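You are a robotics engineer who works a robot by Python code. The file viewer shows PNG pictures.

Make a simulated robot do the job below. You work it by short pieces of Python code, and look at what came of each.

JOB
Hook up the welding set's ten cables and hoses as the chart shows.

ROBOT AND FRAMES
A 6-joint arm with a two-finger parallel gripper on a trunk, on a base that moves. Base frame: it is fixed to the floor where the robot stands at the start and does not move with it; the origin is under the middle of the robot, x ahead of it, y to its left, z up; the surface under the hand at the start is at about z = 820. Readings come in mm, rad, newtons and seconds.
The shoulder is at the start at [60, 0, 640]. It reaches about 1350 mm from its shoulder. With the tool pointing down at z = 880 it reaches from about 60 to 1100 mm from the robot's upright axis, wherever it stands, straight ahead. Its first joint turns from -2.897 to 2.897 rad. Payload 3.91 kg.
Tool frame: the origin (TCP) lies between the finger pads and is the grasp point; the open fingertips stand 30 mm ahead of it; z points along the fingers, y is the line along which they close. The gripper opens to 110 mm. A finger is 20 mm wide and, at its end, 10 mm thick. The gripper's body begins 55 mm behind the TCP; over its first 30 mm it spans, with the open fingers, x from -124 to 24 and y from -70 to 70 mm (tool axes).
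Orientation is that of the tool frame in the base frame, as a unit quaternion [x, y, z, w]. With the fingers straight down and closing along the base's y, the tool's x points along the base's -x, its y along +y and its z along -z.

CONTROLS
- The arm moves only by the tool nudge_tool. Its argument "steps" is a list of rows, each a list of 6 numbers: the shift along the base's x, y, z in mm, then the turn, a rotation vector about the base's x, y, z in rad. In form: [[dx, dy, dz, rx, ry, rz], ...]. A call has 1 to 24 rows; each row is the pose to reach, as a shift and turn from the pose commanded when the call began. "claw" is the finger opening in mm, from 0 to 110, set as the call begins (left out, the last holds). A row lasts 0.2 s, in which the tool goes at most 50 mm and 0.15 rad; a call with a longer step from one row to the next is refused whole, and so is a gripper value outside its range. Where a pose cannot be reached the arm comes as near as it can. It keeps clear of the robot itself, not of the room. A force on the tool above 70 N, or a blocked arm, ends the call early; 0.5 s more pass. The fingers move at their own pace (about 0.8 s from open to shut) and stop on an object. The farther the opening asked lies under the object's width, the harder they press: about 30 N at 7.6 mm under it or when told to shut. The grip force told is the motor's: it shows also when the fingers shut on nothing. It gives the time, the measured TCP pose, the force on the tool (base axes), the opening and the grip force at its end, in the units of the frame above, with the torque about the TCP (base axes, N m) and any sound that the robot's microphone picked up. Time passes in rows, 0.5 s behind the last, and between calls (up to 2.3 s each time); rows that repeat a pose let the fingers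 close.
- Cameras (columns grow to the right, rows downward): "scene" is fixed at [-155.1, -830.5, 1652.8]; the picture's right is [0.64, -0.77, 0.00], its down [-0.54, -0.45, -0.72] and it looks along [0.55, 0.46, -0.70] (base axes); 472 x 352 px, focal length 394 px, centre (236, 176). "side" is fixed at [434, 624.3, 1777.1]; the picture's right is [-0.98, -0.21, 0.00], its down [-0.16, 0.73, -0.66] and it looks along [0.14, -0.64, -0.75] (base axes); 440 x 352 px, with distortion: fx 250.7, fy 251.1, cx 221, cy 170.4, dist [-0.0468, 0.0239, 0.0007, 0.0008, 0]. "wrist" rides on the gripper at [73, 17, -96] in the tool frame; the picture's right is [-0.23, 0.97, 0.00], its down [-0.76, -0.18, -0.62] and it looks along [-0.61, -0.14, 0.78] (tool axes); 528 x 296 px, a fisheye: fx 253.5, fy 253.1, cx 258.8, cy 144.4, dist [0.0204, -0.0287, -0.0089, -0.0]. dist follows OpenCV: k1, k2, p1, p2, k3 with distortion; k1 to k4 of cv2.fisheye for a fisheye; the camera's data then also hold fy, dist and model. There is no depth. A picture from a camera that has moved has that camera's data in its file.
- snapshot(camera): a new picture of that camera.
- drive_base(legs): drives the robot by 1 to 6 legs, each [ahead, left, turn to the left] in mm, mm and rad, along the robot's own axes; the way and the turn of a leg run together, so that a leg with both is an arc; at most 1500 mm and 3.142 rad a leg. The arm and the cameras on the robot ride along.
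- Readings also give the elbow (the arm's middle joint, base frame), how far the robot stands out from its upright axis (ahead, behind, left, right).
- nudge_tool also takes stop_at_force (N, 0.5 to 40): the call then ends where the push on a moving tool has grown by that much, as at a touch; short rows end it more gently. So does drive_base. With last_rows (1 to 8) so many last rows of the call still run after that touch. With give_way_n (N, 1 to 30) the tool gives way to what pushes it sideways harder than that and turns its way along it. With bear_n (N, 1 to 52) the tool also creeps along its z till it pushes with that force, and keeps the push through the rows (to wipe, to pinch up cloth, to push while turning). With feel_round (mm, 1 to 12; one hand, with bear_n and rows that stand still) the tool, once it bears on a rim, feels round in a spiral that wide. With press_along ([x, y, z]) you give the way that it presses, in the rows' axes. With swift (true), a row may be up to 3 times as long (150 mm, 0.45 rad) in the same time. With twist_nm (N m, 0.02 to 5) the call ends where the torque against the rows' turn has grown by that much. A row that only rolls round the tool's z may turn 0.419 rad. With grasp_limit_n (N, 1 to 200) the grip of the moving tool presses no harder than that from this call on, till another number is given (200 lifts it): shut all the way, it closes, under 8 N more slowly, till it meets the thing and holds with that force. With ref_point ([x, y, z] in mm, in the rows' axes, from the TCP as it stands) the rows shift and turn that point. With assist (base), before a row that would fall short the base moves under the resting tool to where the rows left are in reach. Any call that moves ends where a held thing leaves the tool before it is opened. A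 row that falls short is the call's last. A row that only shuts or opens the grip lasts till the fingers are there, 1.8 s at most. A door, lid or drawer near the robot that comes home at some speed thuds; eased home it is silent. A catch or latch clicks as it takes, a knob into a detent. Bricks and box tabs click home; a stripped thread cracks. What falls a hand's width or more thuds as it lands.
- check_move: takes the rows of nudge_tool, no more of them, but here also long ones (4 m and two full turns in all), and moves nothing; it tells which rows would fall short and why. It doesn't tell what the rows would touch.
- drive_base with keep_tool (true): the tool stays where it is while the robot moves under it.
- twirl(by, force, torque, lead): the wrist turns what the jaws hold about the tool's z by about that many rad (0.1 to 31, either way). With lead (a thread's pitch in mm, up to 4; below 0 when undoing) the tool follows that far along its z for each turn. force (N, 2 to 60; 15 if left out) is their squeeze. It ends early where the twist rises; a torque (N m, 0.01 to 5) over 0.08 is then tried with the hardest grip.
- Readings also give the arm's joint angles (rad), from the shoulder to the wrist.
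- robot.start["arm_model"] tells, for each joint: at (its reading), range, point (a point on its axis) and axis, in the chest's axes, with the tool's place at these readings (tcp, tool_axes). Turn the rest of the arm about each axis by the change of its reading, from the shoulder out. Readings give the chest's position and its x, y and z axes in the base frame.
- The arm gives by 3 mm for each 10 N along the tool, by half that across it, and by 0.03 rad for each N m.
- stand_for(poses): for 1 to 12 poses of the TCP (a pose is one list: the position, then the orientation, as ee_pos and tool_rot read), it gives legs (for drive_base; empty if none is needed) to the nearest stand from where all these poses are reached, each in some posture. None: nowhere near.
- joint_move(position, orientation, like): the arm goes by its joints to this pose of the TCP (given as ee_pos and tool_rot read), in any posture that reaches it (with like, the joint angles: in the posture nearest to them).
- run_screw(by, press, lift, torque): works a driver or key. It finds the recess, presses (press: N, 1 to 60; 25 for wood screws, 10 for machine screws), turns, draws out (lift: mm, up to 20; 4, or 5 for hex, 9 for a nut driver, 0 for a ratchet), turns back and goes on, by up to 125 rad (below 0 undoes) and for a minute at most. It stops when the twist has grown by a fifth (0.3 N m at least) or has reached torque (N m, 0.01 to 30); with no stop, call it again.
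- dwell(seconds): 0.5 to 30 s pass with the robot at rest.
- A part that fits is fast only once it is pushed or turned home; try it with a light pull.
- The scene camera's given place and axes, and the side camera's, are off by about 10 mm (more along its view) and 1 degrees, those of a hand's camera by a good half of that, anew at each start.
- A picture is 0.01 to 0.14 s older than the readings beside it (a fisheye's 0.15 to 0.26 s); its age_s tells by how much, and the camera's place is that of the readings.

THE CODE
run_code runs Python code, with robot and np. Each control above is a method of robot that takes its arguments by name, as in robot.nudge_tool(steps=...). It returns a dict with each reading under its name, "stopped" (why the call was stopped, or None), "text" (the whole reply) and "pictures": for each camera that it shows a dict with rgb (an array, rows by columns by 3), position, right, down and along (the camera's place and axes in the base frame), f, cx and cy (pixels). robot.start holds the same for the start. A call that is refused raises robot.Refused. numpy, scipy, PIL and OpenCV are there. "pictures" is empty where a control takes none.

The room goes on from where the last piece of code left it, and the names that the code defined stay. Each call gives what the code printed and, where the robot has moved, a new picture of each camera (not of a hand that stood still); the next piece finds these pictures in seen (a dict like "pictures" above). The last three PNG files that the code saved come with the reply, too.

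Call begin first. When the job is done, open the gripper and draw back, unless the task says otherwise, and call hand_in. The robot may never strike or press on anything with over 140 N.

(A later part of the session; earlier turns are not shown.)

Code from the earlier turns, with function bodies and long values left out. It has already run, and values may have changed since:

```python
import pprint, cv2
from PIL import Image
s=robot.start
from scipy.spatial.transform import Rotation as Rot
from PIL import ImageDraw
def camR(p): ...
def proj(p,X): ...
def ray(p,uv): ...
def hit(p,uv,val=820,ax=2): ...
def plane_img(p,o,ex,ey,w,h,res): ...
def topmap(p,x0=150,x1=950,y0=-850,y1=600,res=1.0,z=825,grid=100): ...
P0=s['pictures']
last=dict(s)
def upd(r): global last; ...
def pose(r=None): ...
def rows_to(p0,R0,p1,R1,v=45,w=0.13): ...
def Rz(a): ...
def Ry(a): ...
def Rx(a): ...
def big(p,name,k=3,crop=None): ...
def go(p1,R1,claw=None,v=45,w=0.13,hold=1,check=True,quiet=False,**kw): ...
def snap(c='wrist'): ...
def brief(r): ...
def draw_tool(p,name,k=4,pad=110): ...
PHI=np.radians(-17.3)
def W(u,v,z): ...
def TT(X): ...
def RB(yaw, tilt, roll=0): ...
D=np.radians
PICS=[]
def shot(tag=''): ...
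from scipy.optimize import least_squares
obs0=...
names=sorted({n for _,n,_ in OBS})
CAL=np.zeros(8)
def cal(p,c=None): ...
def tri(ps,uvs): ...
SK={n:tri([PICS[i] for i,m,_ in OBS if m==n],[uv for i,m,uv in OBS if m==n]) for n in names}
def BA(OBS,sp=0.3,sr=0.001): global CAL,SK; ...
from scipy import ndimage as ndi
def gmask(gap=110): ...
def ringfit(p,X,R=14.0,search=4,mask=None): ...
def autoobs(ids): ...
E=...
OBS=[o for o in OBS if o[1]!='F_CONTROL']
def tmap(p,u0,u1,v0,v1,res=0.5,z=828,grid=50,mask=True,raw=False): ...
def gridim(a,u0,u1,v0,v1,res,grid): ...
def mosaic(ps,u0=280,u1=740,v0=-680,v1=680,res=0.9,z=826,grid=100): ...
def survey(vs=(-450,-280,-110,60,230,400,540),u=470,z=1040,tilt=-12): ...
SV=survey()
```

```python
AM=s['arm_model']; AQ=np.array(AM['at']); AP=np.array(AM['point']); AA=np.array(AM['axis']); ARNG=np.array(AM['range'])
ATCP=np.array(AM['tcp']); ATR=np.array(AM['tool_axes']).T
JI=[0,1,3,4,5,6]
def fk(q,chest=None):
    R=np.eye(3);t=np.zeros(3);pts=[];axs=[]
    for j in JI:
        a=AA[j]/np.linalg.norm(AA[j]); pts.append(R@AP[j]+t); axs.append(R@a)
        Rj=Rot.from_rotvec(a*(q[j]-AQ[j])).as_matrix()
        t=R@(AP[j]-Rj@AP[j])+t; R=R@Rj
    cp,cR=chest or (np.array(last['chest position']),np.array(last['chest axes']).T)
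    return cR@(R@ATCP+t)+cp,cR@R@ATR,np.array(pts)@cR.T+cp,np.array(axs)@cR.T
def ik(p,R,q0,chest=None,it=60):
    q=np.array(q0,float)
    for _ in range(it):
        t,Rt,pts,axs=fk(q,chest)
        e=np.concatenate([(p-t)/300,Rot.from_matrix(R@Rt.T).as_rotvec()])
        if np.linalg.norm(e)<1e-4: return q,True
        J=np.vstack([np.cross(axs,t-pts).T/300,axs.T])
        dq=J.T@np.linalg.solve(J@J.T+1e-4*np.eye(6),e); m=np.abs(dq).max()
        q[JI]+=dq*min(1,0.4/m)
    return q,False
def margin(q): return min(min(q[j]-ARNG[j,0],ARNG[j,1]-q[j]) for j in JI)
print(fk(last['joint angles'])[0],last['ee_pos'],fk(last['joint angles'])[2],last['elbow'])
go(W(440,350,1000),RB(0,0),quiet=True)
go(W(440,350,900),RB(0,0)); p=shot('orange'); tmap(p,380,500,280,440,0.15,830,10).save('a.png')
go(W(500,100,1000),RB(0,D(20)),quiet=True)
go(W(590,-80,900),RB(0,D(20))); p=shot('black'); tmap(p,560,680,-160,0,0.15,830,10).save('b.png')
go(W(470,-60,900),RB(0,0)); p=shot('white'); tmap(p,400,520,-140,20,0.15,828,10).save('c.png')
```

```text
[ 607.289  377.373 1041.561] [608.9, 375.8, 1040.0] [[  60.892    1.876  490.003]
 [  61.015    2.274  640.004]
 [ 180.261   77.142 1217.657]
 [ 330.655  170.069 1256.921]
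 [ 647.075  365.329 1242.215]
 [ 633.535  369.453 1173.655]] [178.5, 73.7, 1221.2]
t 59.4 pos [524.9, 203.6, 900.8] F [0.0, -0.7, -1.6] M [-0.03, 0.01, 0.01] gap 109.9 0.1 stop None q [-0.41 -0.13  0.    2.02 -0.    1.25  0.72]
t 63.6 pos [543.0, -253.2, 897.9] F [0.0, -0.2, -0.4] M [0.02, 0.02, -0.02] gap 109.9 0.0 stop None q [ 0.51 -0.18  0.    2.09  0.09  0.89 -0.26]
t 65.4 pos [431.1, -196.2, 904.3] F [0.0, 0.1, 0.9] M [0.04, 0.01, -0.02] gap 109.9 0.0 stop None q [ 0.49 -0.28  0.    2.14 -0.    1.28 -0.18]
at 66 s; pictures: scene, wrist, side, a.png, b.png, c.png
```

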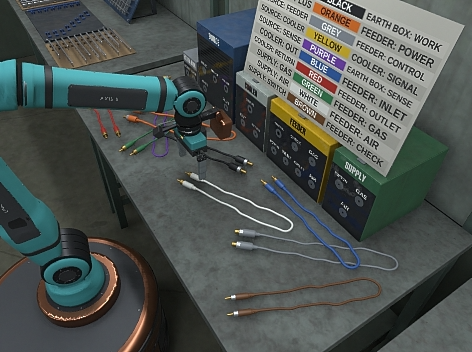

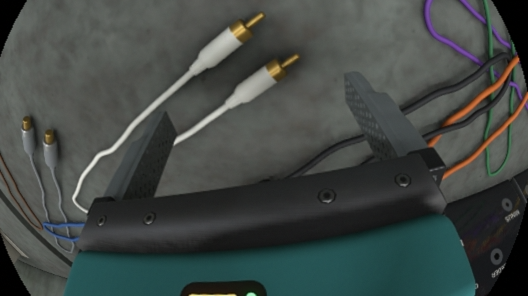

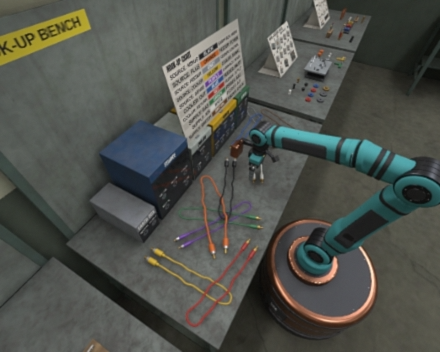

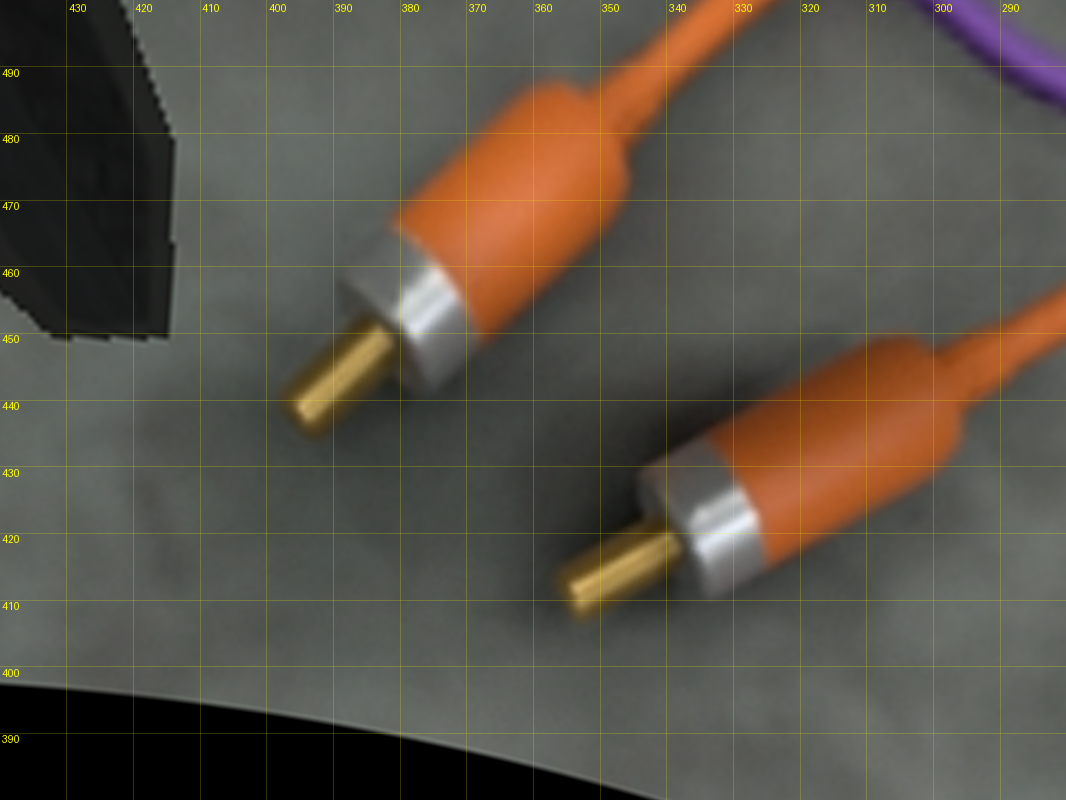

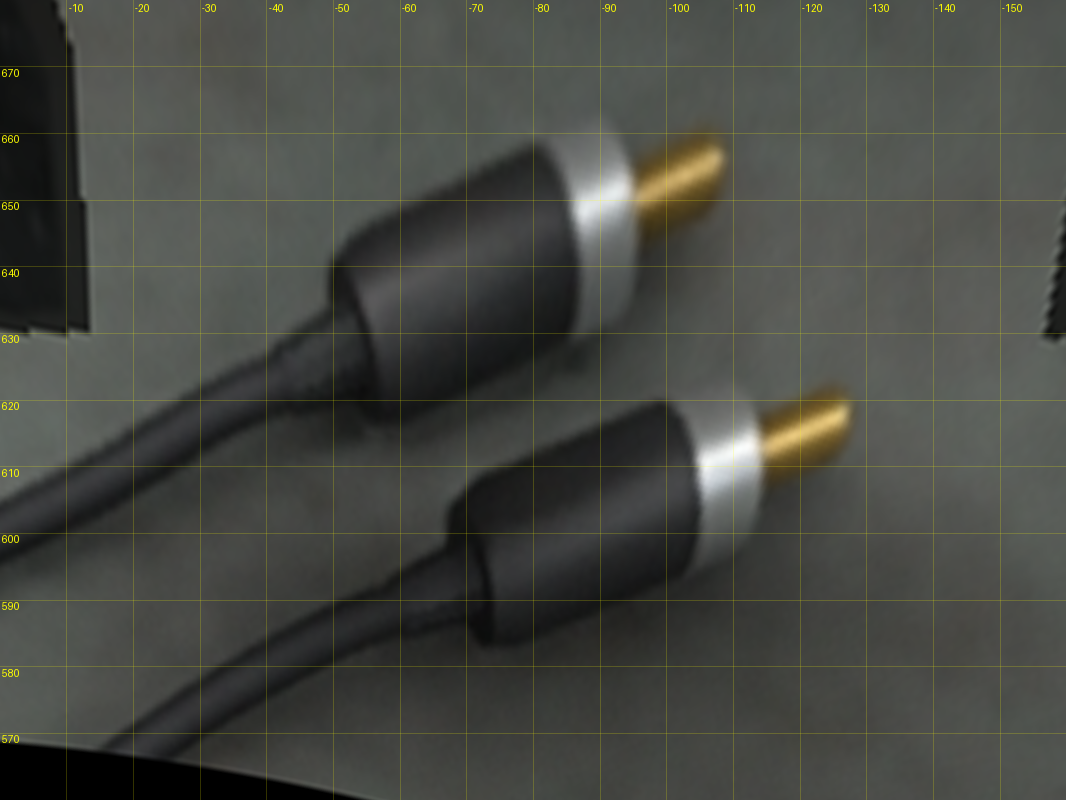

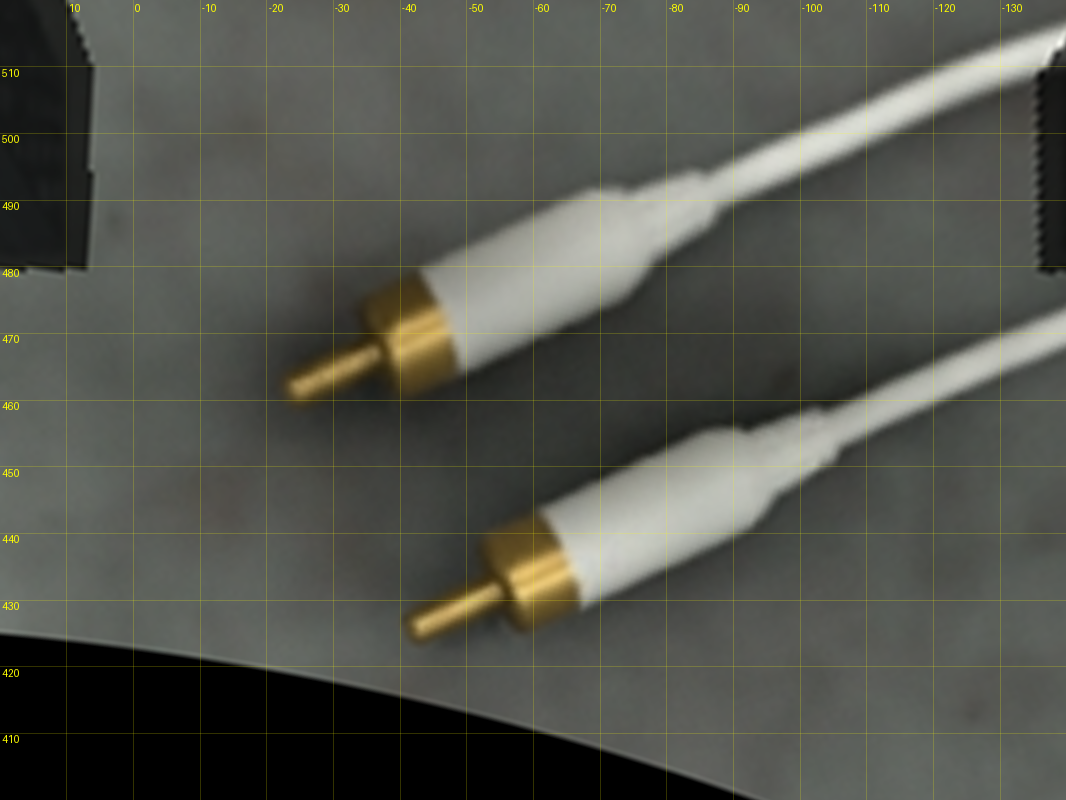

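```python
sc_obs=dict(S_GAS=(1077,604),S_SWITCH=(1017,551),S_AIR=(1029,637),F_AIR=(933,553),F_GAS=(936,485),F_OUTLET=(894,517),F_CHECK=(884,438),F_INLET=(856,484),F_CONTROL=(836,398),F_POWER=(822,450),C_RETURN=(767,402),C_SIGNAL=(750,326),C_OUT=(729,367),PLUS=(678,322),COOLER=(678,266),FEEDER=(644,237),MINUS=(614,264))
Xs=[SK[n] for n in sc_obs]+[W(461,-23,828),W(425.5,-41.5,828),W(438,395.5,830),W(340,-450,826),W(325,-487,826),W(619,-127,830),W(353,249,827),W(313,262,827)]
Us=list(sc_obs.values())+[(557,517),(533,540),(379,324),(675,895),(682,943),(738,516),(358,409),(319,414)]
Xs=np.array(Xs);Us=np.array(Us)/3-1/3
o=least_squares(lambda c:np.concatenate([(proj(cal(P0['scene'],np.r_[c,0,0]),Xs)-Us).ravel()/0.4,c[:3]/15,c[3:]/0.02]),np.zeros(6),loss='soft_l1',x_scale='jac')
CALS=np.r_[o.x,0,0]; print(CALS,np.abs(o.fun[:-6]).mean()*.4)
SC=cal(P0['scene'],CALS)
def hitu(p,uv,u=722):
    d=ray(p,uv)[0]; n=W(1,0,0); t=(u-p['position']@n)/(d@n); return p['position']+d*t
for n,uv in dict(supply_tr=(1143,553),supply_br=(1081,723),feeder_tr=(1006,437),feeder_tl=(815,297),cooler_tl=(709,216),source_tl=(591,63),source_tr=(697,140),earth_tl=(551,153)).items():
    print(n,TT(hitu(SC,np.array(uv)/3-1/3)))
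# chart corners
q=cal(PICS[1]); q0=cal(P0['wrist'])
print('chart BR',TT(tri([SC,q0,cal(PICS[2])],[np.array(u)/3-1/3 for u in [(1158,531),(315,368),(172,651)]])))
d=ray(SC,np.array((1394,76))/3)[0]
for v in (-470,-480,-490): 
    t=(v-TT(SC['position'])[1])/TT(d)[1]; print('chart TR',TT(SC['position']+t*d))
big(P0['side'],'a.png',8,(150,10,260,140))
```

```text
[-0.387  9.089 -1.356 -0.016 -0.015  0.015  0.     0.   ] 0.2619619399370467
supply_tr [ 722.    -498.575 1035.138]
supply_br [ 722.    -501.144  831.167]
feeder_tr [ 722.    -348.718 1043.48 ]
feeder_tl [ 722.     -87.575 1035.992]
cooler_tl [ 722.      99.216 1034.409]
source_tl [ 722.     349.321 1109.585]
source_tr [ 722.     124.704 1108.183]
earth_tl [722.    471.947 950.566]
chart BR [ 744.968 -490.067 1039.109]
chart TR [ 853.314 -470.    1357.981]
chart TR [ 833.079 -480.    1365.695]
chart TR [ 812.845 -490.    1373.409]
at 66 s; pictures: a.png
```

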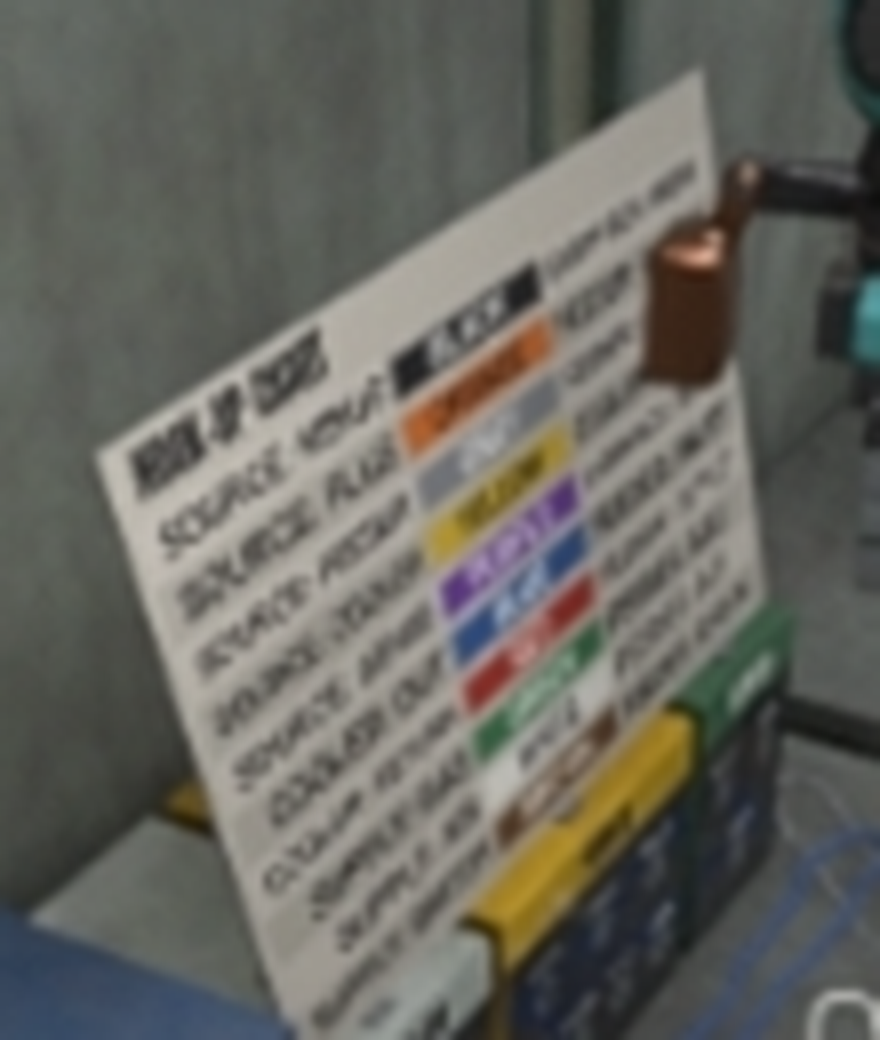

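```python
go(W(420,-150,1150),RB(0,0),quiet=True)
tgt=np.array([130,-590,1290.]); yv=tgt-SC['position']; yv/=np.linalg.norm(yv)
xv=-SC['right']; xv=xv-yv*(xv@yv); xv/=np.linalg.norm(xv); Rt=np.stack([xv,yv,np.cross(xv,yv)],1)
go(tgt+Rt@np.array([10,0,60]),Rt,claw=20,hold=3)
upd(robot.dwell(seconds=0.5)); t,R=pose()
ims=[snap('scene')['rgb'].astype(float) for _ in range(4)]
p=dict(SC); p['rgb']=np.mean(ims,0).astype(np.uint8); PROF=p
res=0.25
a=plane_img(p,t+R@np.array([130,0,-200]),-R[:,0],R[:,2],1120,1000,res)
im=Image.fromarray(a); d=ImageDraw.Draw(im,'RGBA')
for x in range(-140,131,20): d.line([((130-x)/res,0),((130-x)/res,1000)],fill=(255,255,0,70)); d.text(((130-x)/res+2,2),str(x),fill='yellow')
for z in range(-200,50,20): d.line([(0,(z+200)/res),(1120,(z+200)/res)],fill=(255,255,0,70)); d.text((2,(z+200)/res),str(z),fill='yellow')
im.save('a.png'); big(snap(),'b.png')
```

```text
t 71.4 pos [93.4, -611.0, 1250.6] F [0.2, 0.6, -1.1] M [0.0, 0.03, -0.01] gap 20.2 0.0 stop None q [ 1.31 -0.06  0.    1.41 -0.67  1.44 -0.48]
   >> mean force: [-0.41, -0.49, 0.1]
at 72 s; pictures: scene, wrist, side, a.png, b.png
```

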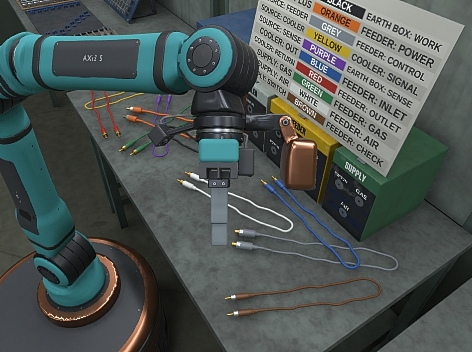

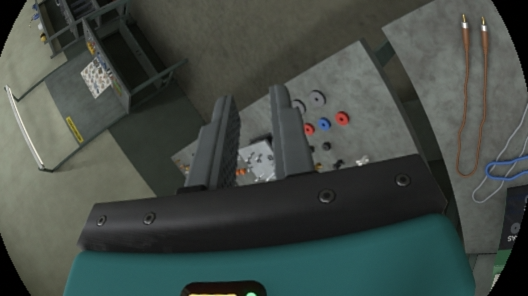

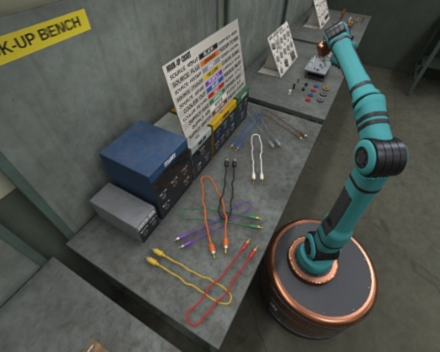

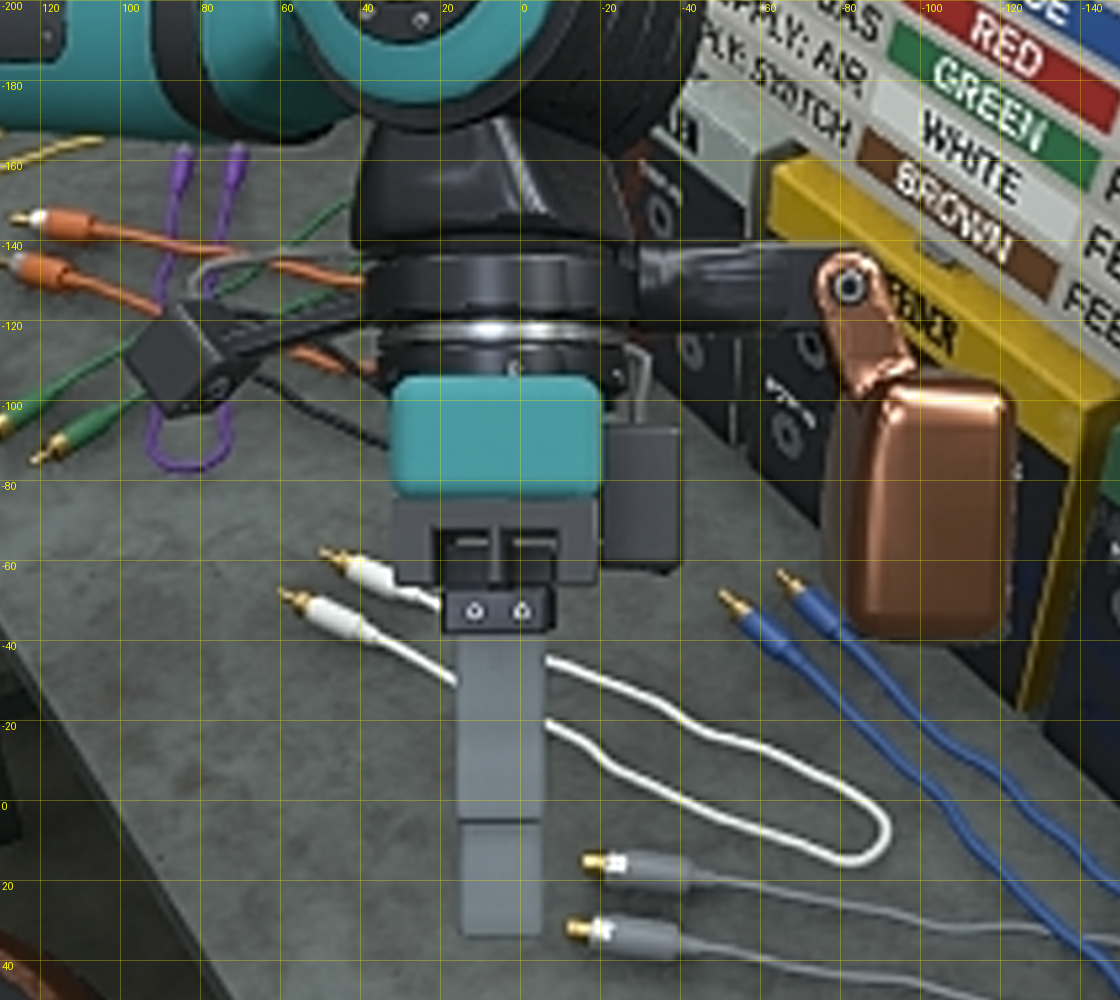

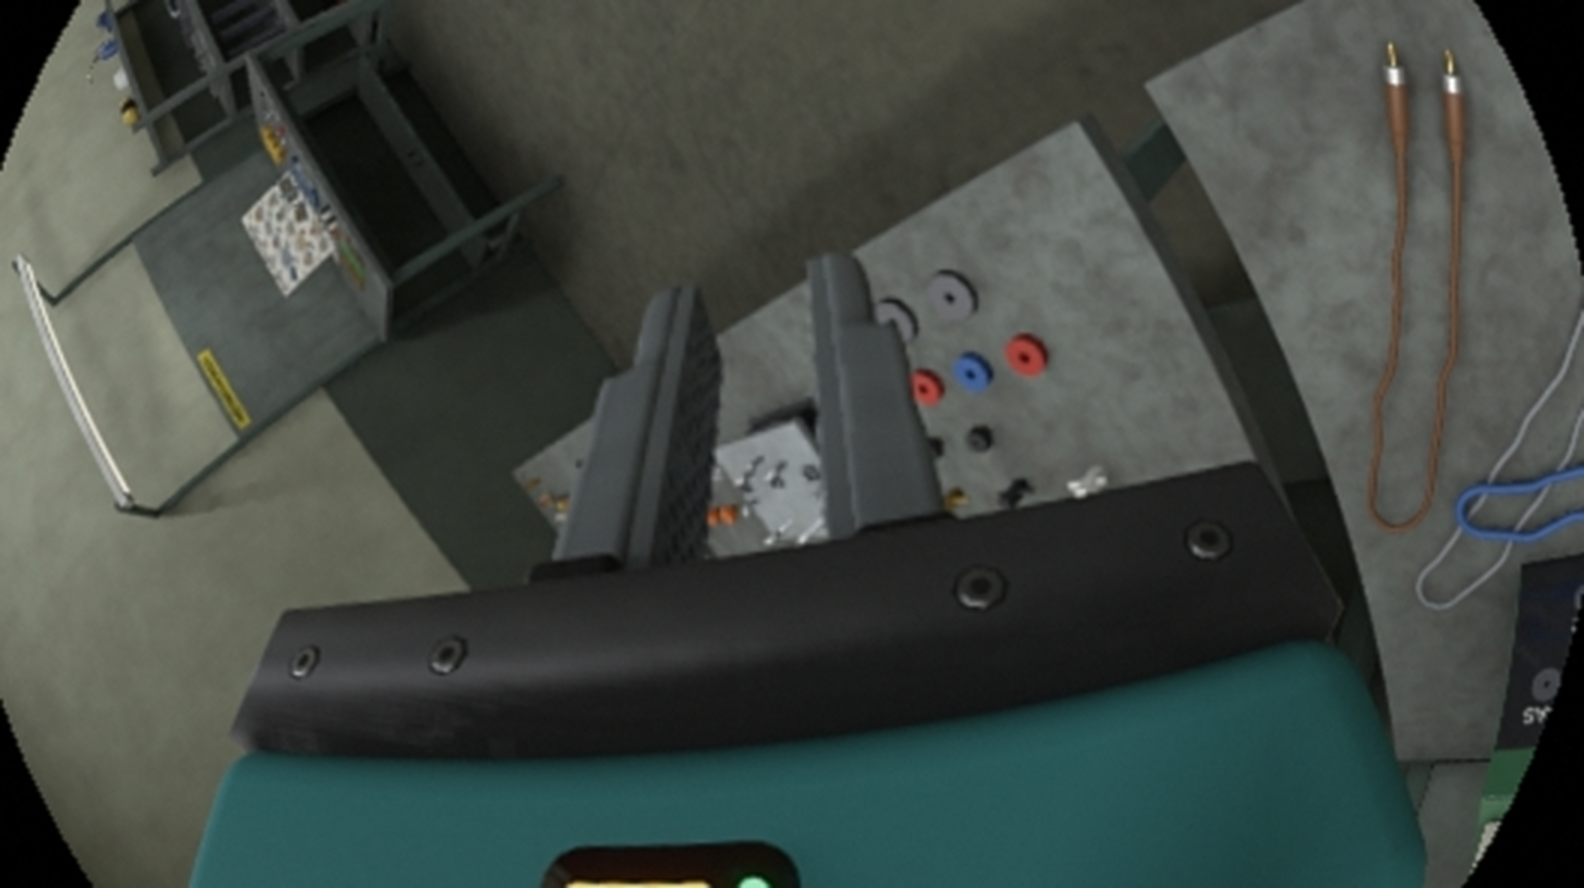

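```python
TH=D(52)
def lowpt(r=None):
    t,R=pose(r); return min((t+R@np.array([x,y,30]) for x in(-10,10) for y in(-8,8)),key=lambda a:a[2])
def nudge(d,rv=(0,0,0),n=1,hold=1,quiet=False,**kw):
    d=np.array(d,float);rv=np.array(rv,float)
    rows=[list(d*i/n)+list(rv*i/n) for i in range(1,n+1)]
    r=upd(robot.nudge_tool(steps=rows+[rows[-1]]*hold,**kw))
    if not quiet: brief(r)
    return r
go(W(450,-250,1100),RB(0,D(20)),quiet=True)
go(W(470,-230,900),RB(0,TH),quiet=True)
go(W(470,-230,858),RB(0,TH)); print(lowpt())
r=nudge([0,0,-16],n=16,hold=0,stop_at_force=3); print(lowpt())
r=upd(robot.dwell(seconds=1)); brief(r); print(lowpt())
big(snap(),'a.png')
nudge([0,0,40],n=2)
PL=dict(black1=(640,-70,-66),black2=(603,-88,-66),or1=(468,363,133),or2=(432,315,117),wh1=(478,-60,114),wh2=(442,-78,114),bl1=(675,-235,90),bl2=(638,-230,90),red1=(357,295,-98),red2=(317,305,-98),gr1=(357,190,-162),gr2=(378,150,-162),pu1=(598,375,55),pu2=(565,395,55),gy1=(495,-325,138),gy2=(463,-358,140),br1=(375,-468,155),br2=(357,-503,157),ye1=(645,523,3),ye2=(645,485,3))
def ikbest(p,R,chest=None):
    best=None
    cp=(chest[0] if chest else np.array(last['chest position']))
    w=p-205*R[:,2]; a=-np.arctan2(w[1]-cp[1],w[0]-cp[0])
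    for q7 in (-2,0,2):
        q,ok=ik(p,R,[a,-0.2,0,2,0,1.2,q7],chest)
        q[6]=(q[6]+np.pi)%(2*np.pi)-np.pi; q[4]=(q[4]+np.pi)%(2*np.pi)-np.pi
        if ok and (best is None or margin(q)>margin(best)): best=q
    return best
for n,(u,v,h) in PL.items():
    q=ikbest(W(u,v,848),RB(D(h),TH)); print(n,q,None if q is None else round(margin(q),2))
```

```text
t 77.2 pos [378.7, -360.5, 857.2] F [-0.2, -0.5, -0.1] M [0.01, 0.01, -0.05] gap 20.2 0.0 stop None q [ 1.09 -0.32  0.    2.42  1.15  0.66 -1.61]
[ 393.277 -373.25   830.952]
t 80.4 pos [380.6, -358.7, 847.5] F [-2.1, 0.3, 1.6] M [-0.02, 0.03, -0.01] gap 20.2 0.1 stop stopped in row 14: the force on the tool changed by as much as was asked; the commanded pose now lies on the row's line, as far along as the tool got q [ 1.09 -0.31  0.    2.43  1.18  0.65 -1.64]
   >> stopped in row 14: the force on the tool changed by as much as was asked; the commanded pose now lies on the row's line, as far along as the tool got
[ 395.054 -371.569  821.242]
t 81.4 pos [380.6, -358.7, 847.5] F [-0.8, 0.6, 2.2] M [-0.03, -0.01, -0.04] gap 20.2 0.1 stop None q [ 1.09 -0.31  0.    2.43  1.18  0.65 -1.64]
   >> mean force: [-1.19, 0.26, 1.74]
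[ 395.054 -371.569  821.242]
t 82.2 pos [380.0, -358.8, 886.6] F [-0.7, 0.5, 0.3] M [0.03, 0.01, 0.03] gap 20.2 0.1 stop None q [ 1.09 -0.35  0.    2.38  1.07  0.69 -1.5 ]
black1 [ 0.189 -0.014  0.     2.161 -1.094  1.006  1.899] 0.4
black2 [ 0.218 -0.078  0.     2.227 -1.104  0.984  1.889] 0.34
or1 [-0.106  0.062  0.     2.076  0.844  1.464 -2.215] 0.49
or2 [-0.025 -0.092  0.     2.242  0.934  1.328 -2.118] 0.32
wh1 [ 0.736  0.012  0.     2.133  0.553  1.737 -2.547] 0.27
wh2 [ 0.797 -0.027  0.     2.175  0.512  1.76  -2.593] 0.25
bl1 [ 0.893  0.336  0.     1.714  0.718  1.678 -2.305] 0.33
bl2 [ 0.916  0.284  0.     1.788  0.704  1.674 -2.336] 0.33
red1 [-0.63   0.02   0.     2.123 -0.399  1.822  2.712] 0.19
red2 [-0.702 -0.004  0.     2.149 -0.344  1.842  2.771] 0.17
gr1 [-0.15  -0.04   0.     2.189  0.116  1.895 -3.02 ] -0.02
gr2 [-0.062 -0.035  0.     2.183  0.042  1.901 -3.099] -0.1
pu1 [-0.16  -0.046  0.     2.195  1.221  0.413 -1.513] 0.37
pu2 [-0.227 -0.079  0.     2.228  1.21   0.36  -1.463] 0.34
gy1 [ 0.981  0.294  0.     1.774  0.046  1.981 -3.09 ] -0.09
gy2 [ 1.037  0.29   0.     1.78  -0.033  1.98   3.106] -0.1
br1 [ 1.174  0.303  0.     1.762 -0.362  1.916  2.735] 0.09
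br2 [ 1.217  0.324  0.     1.732 -0.422  1.899  2.664] 0.11
ye1 [-0.556  0.195  0.     1.909 -1.15   0.671  1.623] 0.66
ye2 [-0.517  0.151  0.     1.966 -1.168  0.634  1.621] 0.6
at 82 s; pictures: scene, wrist, side, a.png
```

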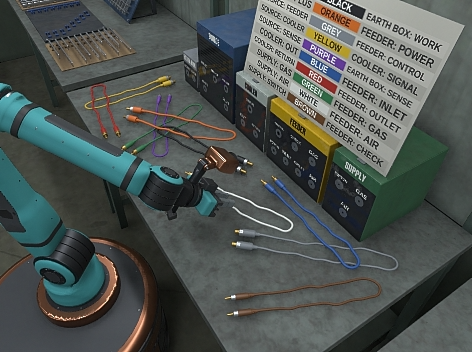

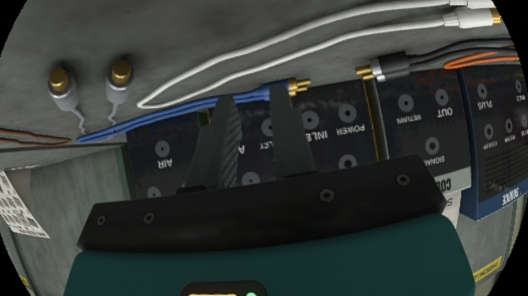

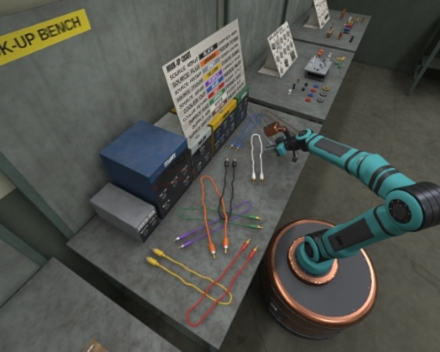

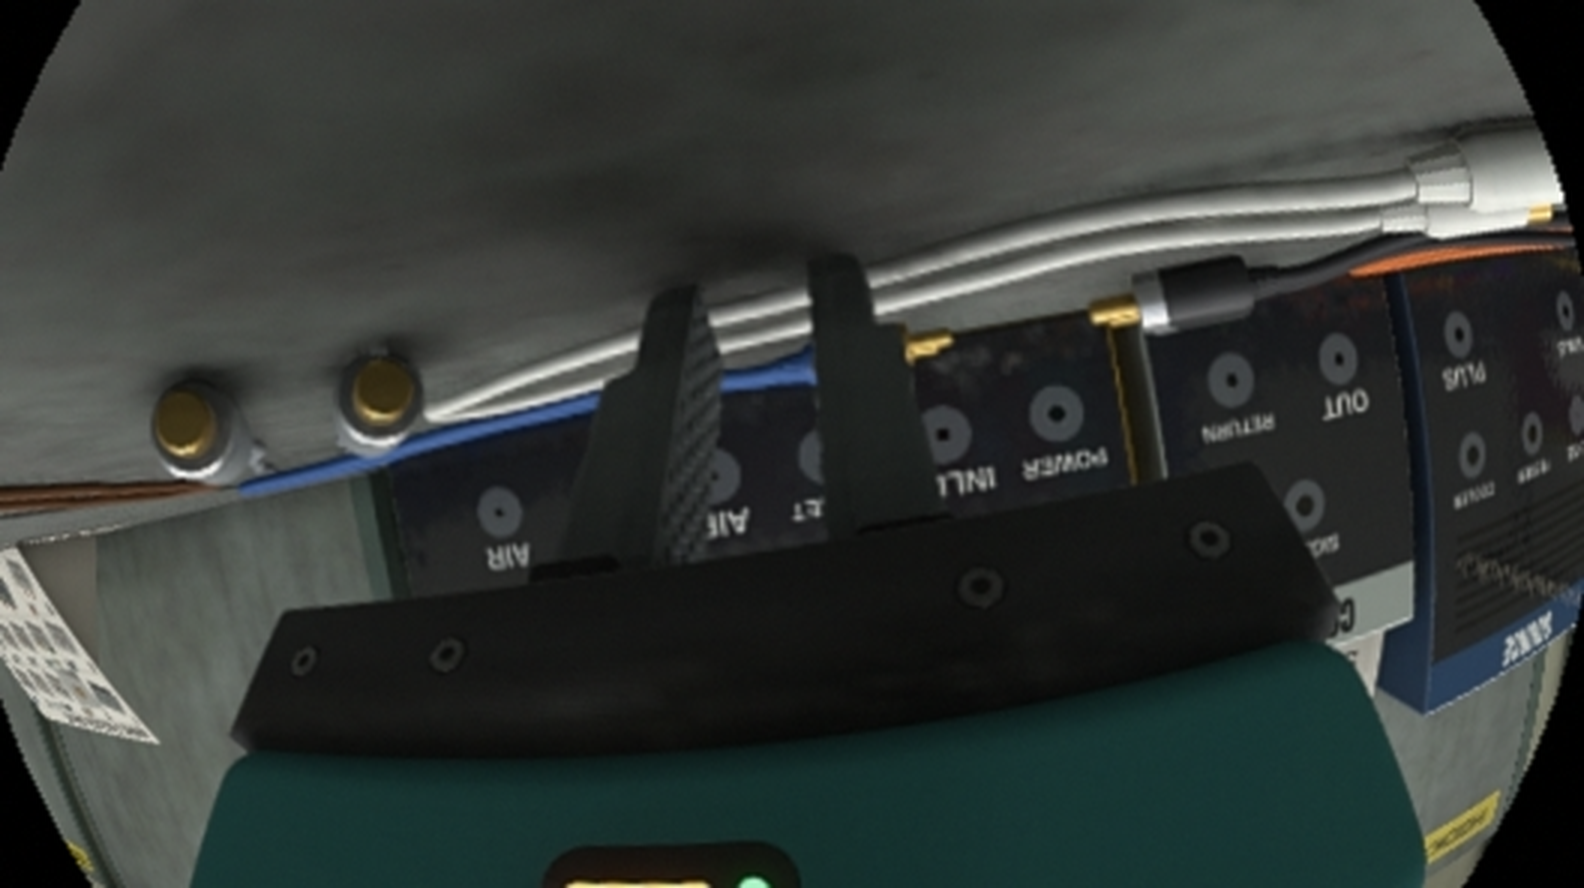

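```python
ZT=821.2
p=shot('chk'); q=cal(p); t,R=pose()
for c in [(10,-10.1,30),(10,10.1,30),(-10,-10.1,30),(10,-55,30),(10,55,30),(-10,-55,30),(-10,55,30)]:
    print(c,(proj(q,t+R@np.array(c))[0]+1/3)*3,(proj(p,t+R@np.array(c))[0]+1/3)*3)
def fine(p1,R1,tol=0.4,n=3,**kw):
    for i in range(n):
        t,R=pose(); e=np.linalg.norm(t-p1); a=np.linalg.norm(Rot.from_matrix(R1@R.T).as_rotvec())
        if e<tol and a<0.004: break
        r=go(p1,R1,quiet=True,check=False,**kw)
        if r['stopped']: break
    t,R=pose(); return TT(t-p1)
def hv(h): return W(np.cos(h),np.sin(h),0)
def grasp_tcp(S,h,g,th,c=1.0):
    # S shoulder (u,v); low finger corner g behind the shoulder and c above the bench
    return W(S[0],S[1],ZT+c+30*np.cos(th)+10*np.sin(th))-hv(h)*(g+30*np.sin(th)-10*np.cos(th))
def plugview(p,S,h,r,name,half=60,res=0.15):
    q=cal(p); f=hv(h); l=hv(h+np.pi/2); n=int(2*half/res)
    C=W(S[0],S[1],ZT+r)-20*f
    a=plane_img(q,C+half*(f+l),-l,-f,n,n,res); im=Image.fromarray(a); d=ImageDraw.Draw(im,'RGBA')
    for k in range(-half,half+1,10):
        y=(half-k)/res; d.line([(0,y),(n,y)],fill=(255,255,0,110 if k==20 else 40)); d.text((2,y),str(k-20),fill='yellow')
        d.line([(y,0),(y,n)],fill=(255,255,0,110 if k==0 else 40)); d.text((y+2,2),str(k),fill='yellow')
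    if name: im.save(name)
    return im
go(W(520,-120,960),RB(D(-20),D(20)),claw=110,quiet=True)
S=(612,-111);h=D(-67)
go(W(S[0],S[1],905)+hv(h)*0,RB(h,D(0)),quiet=True)
p=shot('b2'); plugview(p,S,h,11,'a.png')
```

```text
(10, -10.1, 30) [689.748 282.374] [712.562 297.413]
(10, 10.1, 30) [790.66  260.818] [818.506 275.512]
(-10, -10.1, 30) [717.009 364.596] [739.558 382.597]
(10, -55, 30) [489.485 331.139] [501.393 346.883]
(10, 55, 30) [1019.191  219.332] [1055.     233.628]
(-10, -55, 30) [526.26  404.464] [539.368 422.764]
(-10, 55, 30) [1024.909  307.382] [1058.326  324.204]
at 87 s; pictures: scene, wrist, side, a.png
```

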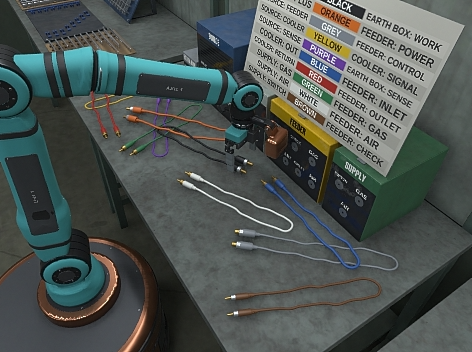

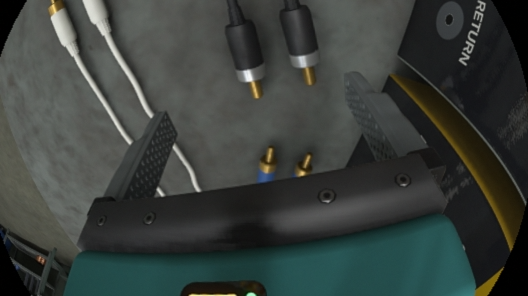

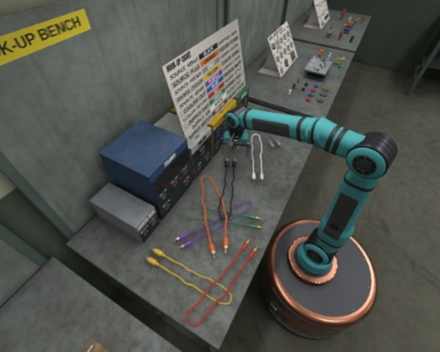

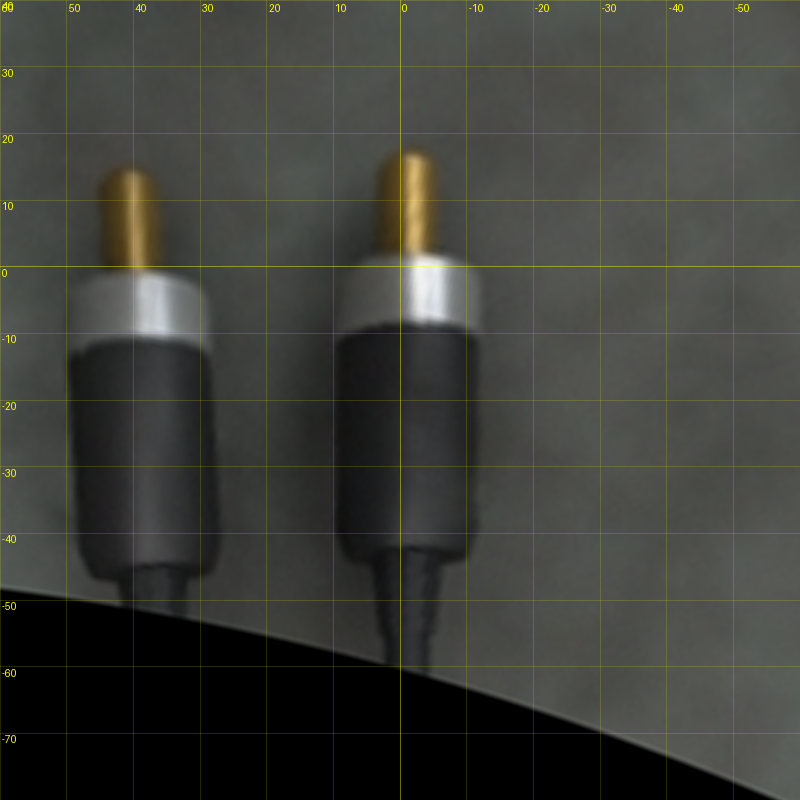

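```python
def adj(S,h,df=0,dl=0,dh=0):
    return (S[0]+df*np.cos(h)-dl*np.sin(h),S[1]+df*np.sin(h)+dl*np.cos(h)),h+D(dh)
YOFF=1.0
def descend(S,h,dia,g=31,th=TH,open_=8,c=0.7,roll=0):
    R=RB(h,th); P=grasp_tcp(S,h,g,th,c)-YOFF*R[:,1]
    go(P+[0,0,60],R,claw=dia+open_,quiet=True,hold=2)
    go(P+[0,0,26],R,quiet=True,v=20); e=fine(P+[0,0,26],R,tol=0.6)
    t,_=pose()
    r=nudge([0,0,P[2]-t[2]],n=10,hold=1,stop_at_force=4,quiet=True); brief(r)
    t,Rm=pose(); print('err',(t-P)@Rz(PHI+h),'low',lowpt()[2]-ZT)
    return P,R
S,h=adj(S,h,0.5,-1)
P,R=descend(S,h,22)
big(snap(),'a.png')
```

```text
t 93.6 pos [544.4, -239.8, 847.6] F [0.4, -0.4, 0.2] M [0.0, -0.04, -0.04] gap 29.5 0.1 stop None q [ 0.17 -0.1   0.    2.25 -1.09  1.03  1.92]
err [-0.636 -0.086 -0.65 ] low -0.0041183474580748225
at 94 s; pictures: scene, wrist, side, a.png
```

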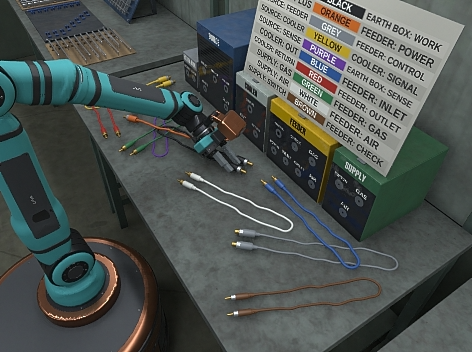

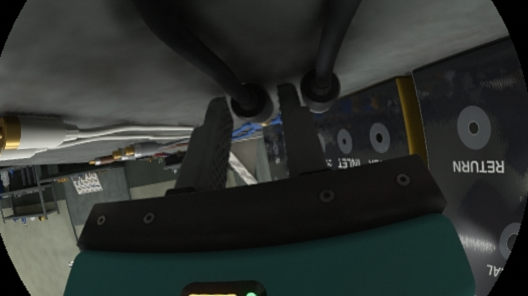

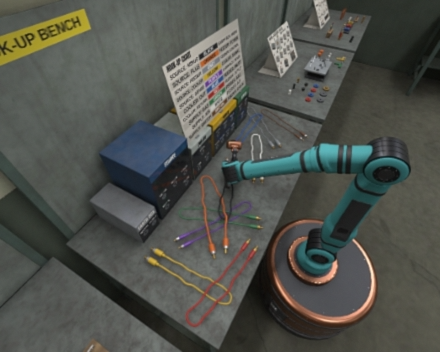

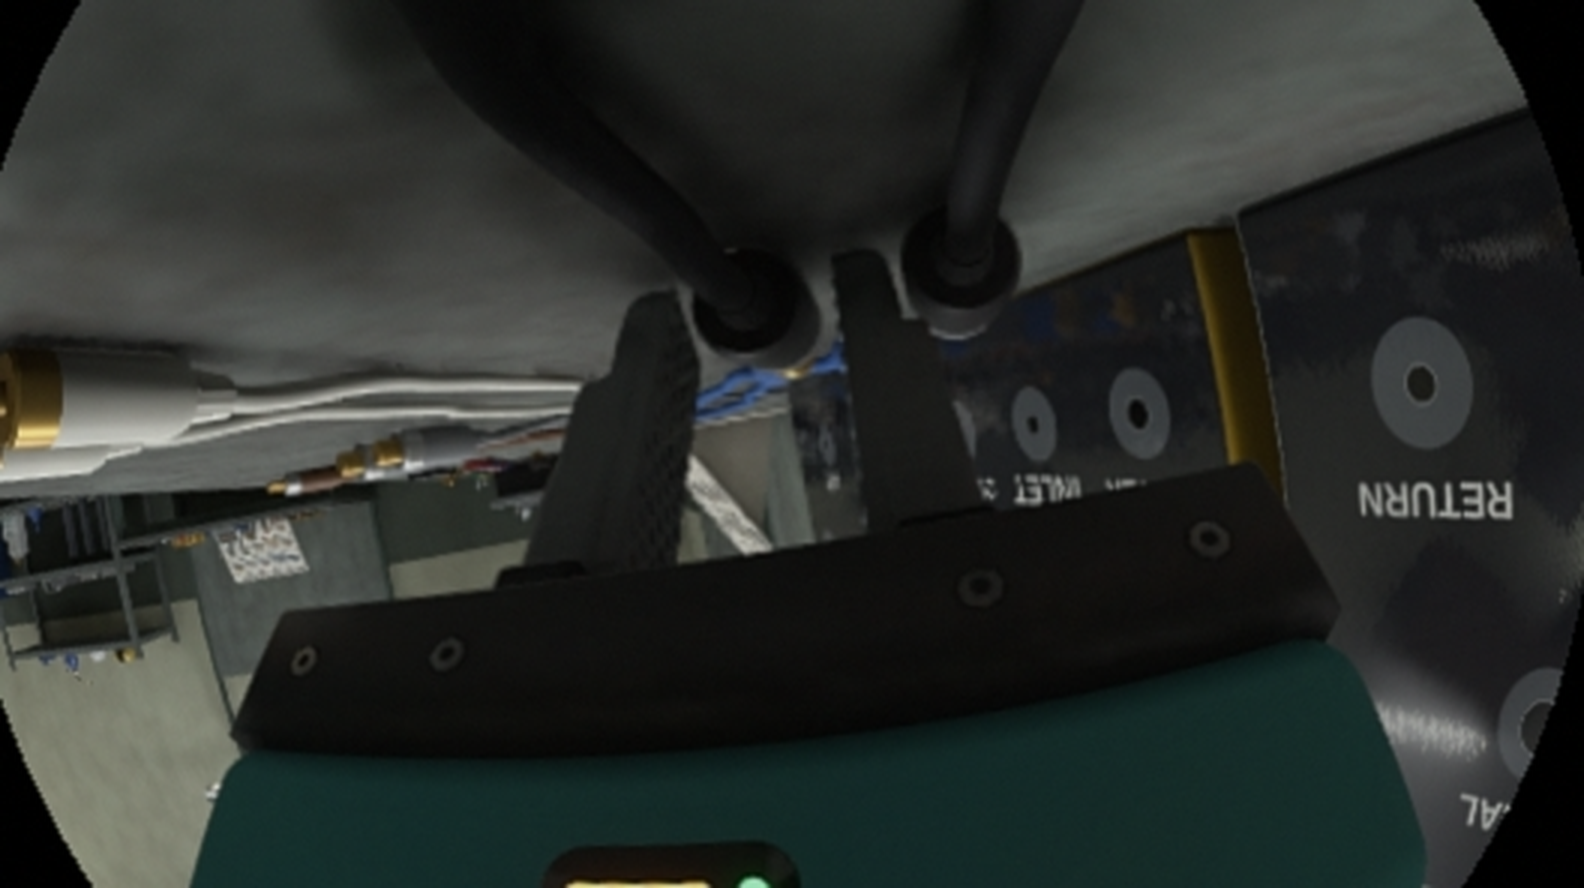

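```python
def crop(p,box=(190,50,330,160),k=5):
    im=Image.fromarray(p['rgb']).crop(box); a=np.array(im.resize((im.width*k,im.height*k),Image.BICUBIC)).astype(float)
    return np.clip(255*(a/255)**0.6,0,255).astype(np.uint8)
def sheet(arrs,name,cols=2):
    arrs=[np.array(a) for a in arrs]
    h=max(a.shape[0] for a in arrs); w=max(a.shape[1] for a in arrs); rows=(len(arrs)+cols-1)//cols
    out=np.zeros((rows*h,cols*w,3),np.uint8)
    for i,a in enumerate(arrs): out[(i//cols)*h:(i//cols)*h+a.shape[0],(i%cols)*w:(i%cols)*w+a.shape[1]]=a
    Image.fromarray(out).save(name)
r=nudge([0,0,0],hold=5,claw=0)
p1=shot('g'); tg,Rg=pose()
r=nudge([0,0,70],n=5,hold=1)
p2=shot('g2')
sheet([crop(p1),crop(p2)],'a.png')
def scview(X,name=None,pad=45,k=8,cam='scene'):
    p=snap(cam); q=cal(p,CALS) if cam=='scene' else p
    c=proj(q,X)[0]; x0,y0=int(c[0]-pad),int(c[1]-pad)
    a=Image.fromarray(p['rgb']).crop((x0,y0,x0+2*pad,y0+2*pad)).resize((2*pad*k,2*pad*k),Image.LANCZOS)
    if name: a.save(name)
    return a
scview(pose()[0],'b.png')
```

```text
t 95.2 pos [544.5, -239.5, 847.7] F [-0.6, -1.3, 0.6] M [-0.03, 0.02, 0.01] gap 20.1 29.8 stop None q [ 0.17 -0.1   0.    2.24 -1.09  1.03  1.92]
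   >> mean force: [-0.22, -0.41, 0.54]
t 97.7 pos [544.2, -240.5, 919.2] F [-1.2, 0.4, -0.6] M [-0.04, -0.01, 0.02] gap 20.5 30.5 stop None q [ 0.17 -0.15  0.    2.15 -1.01  1.1   1.78]
at 98 s; pictures: scene, wrist, side, a.png, b.png
```

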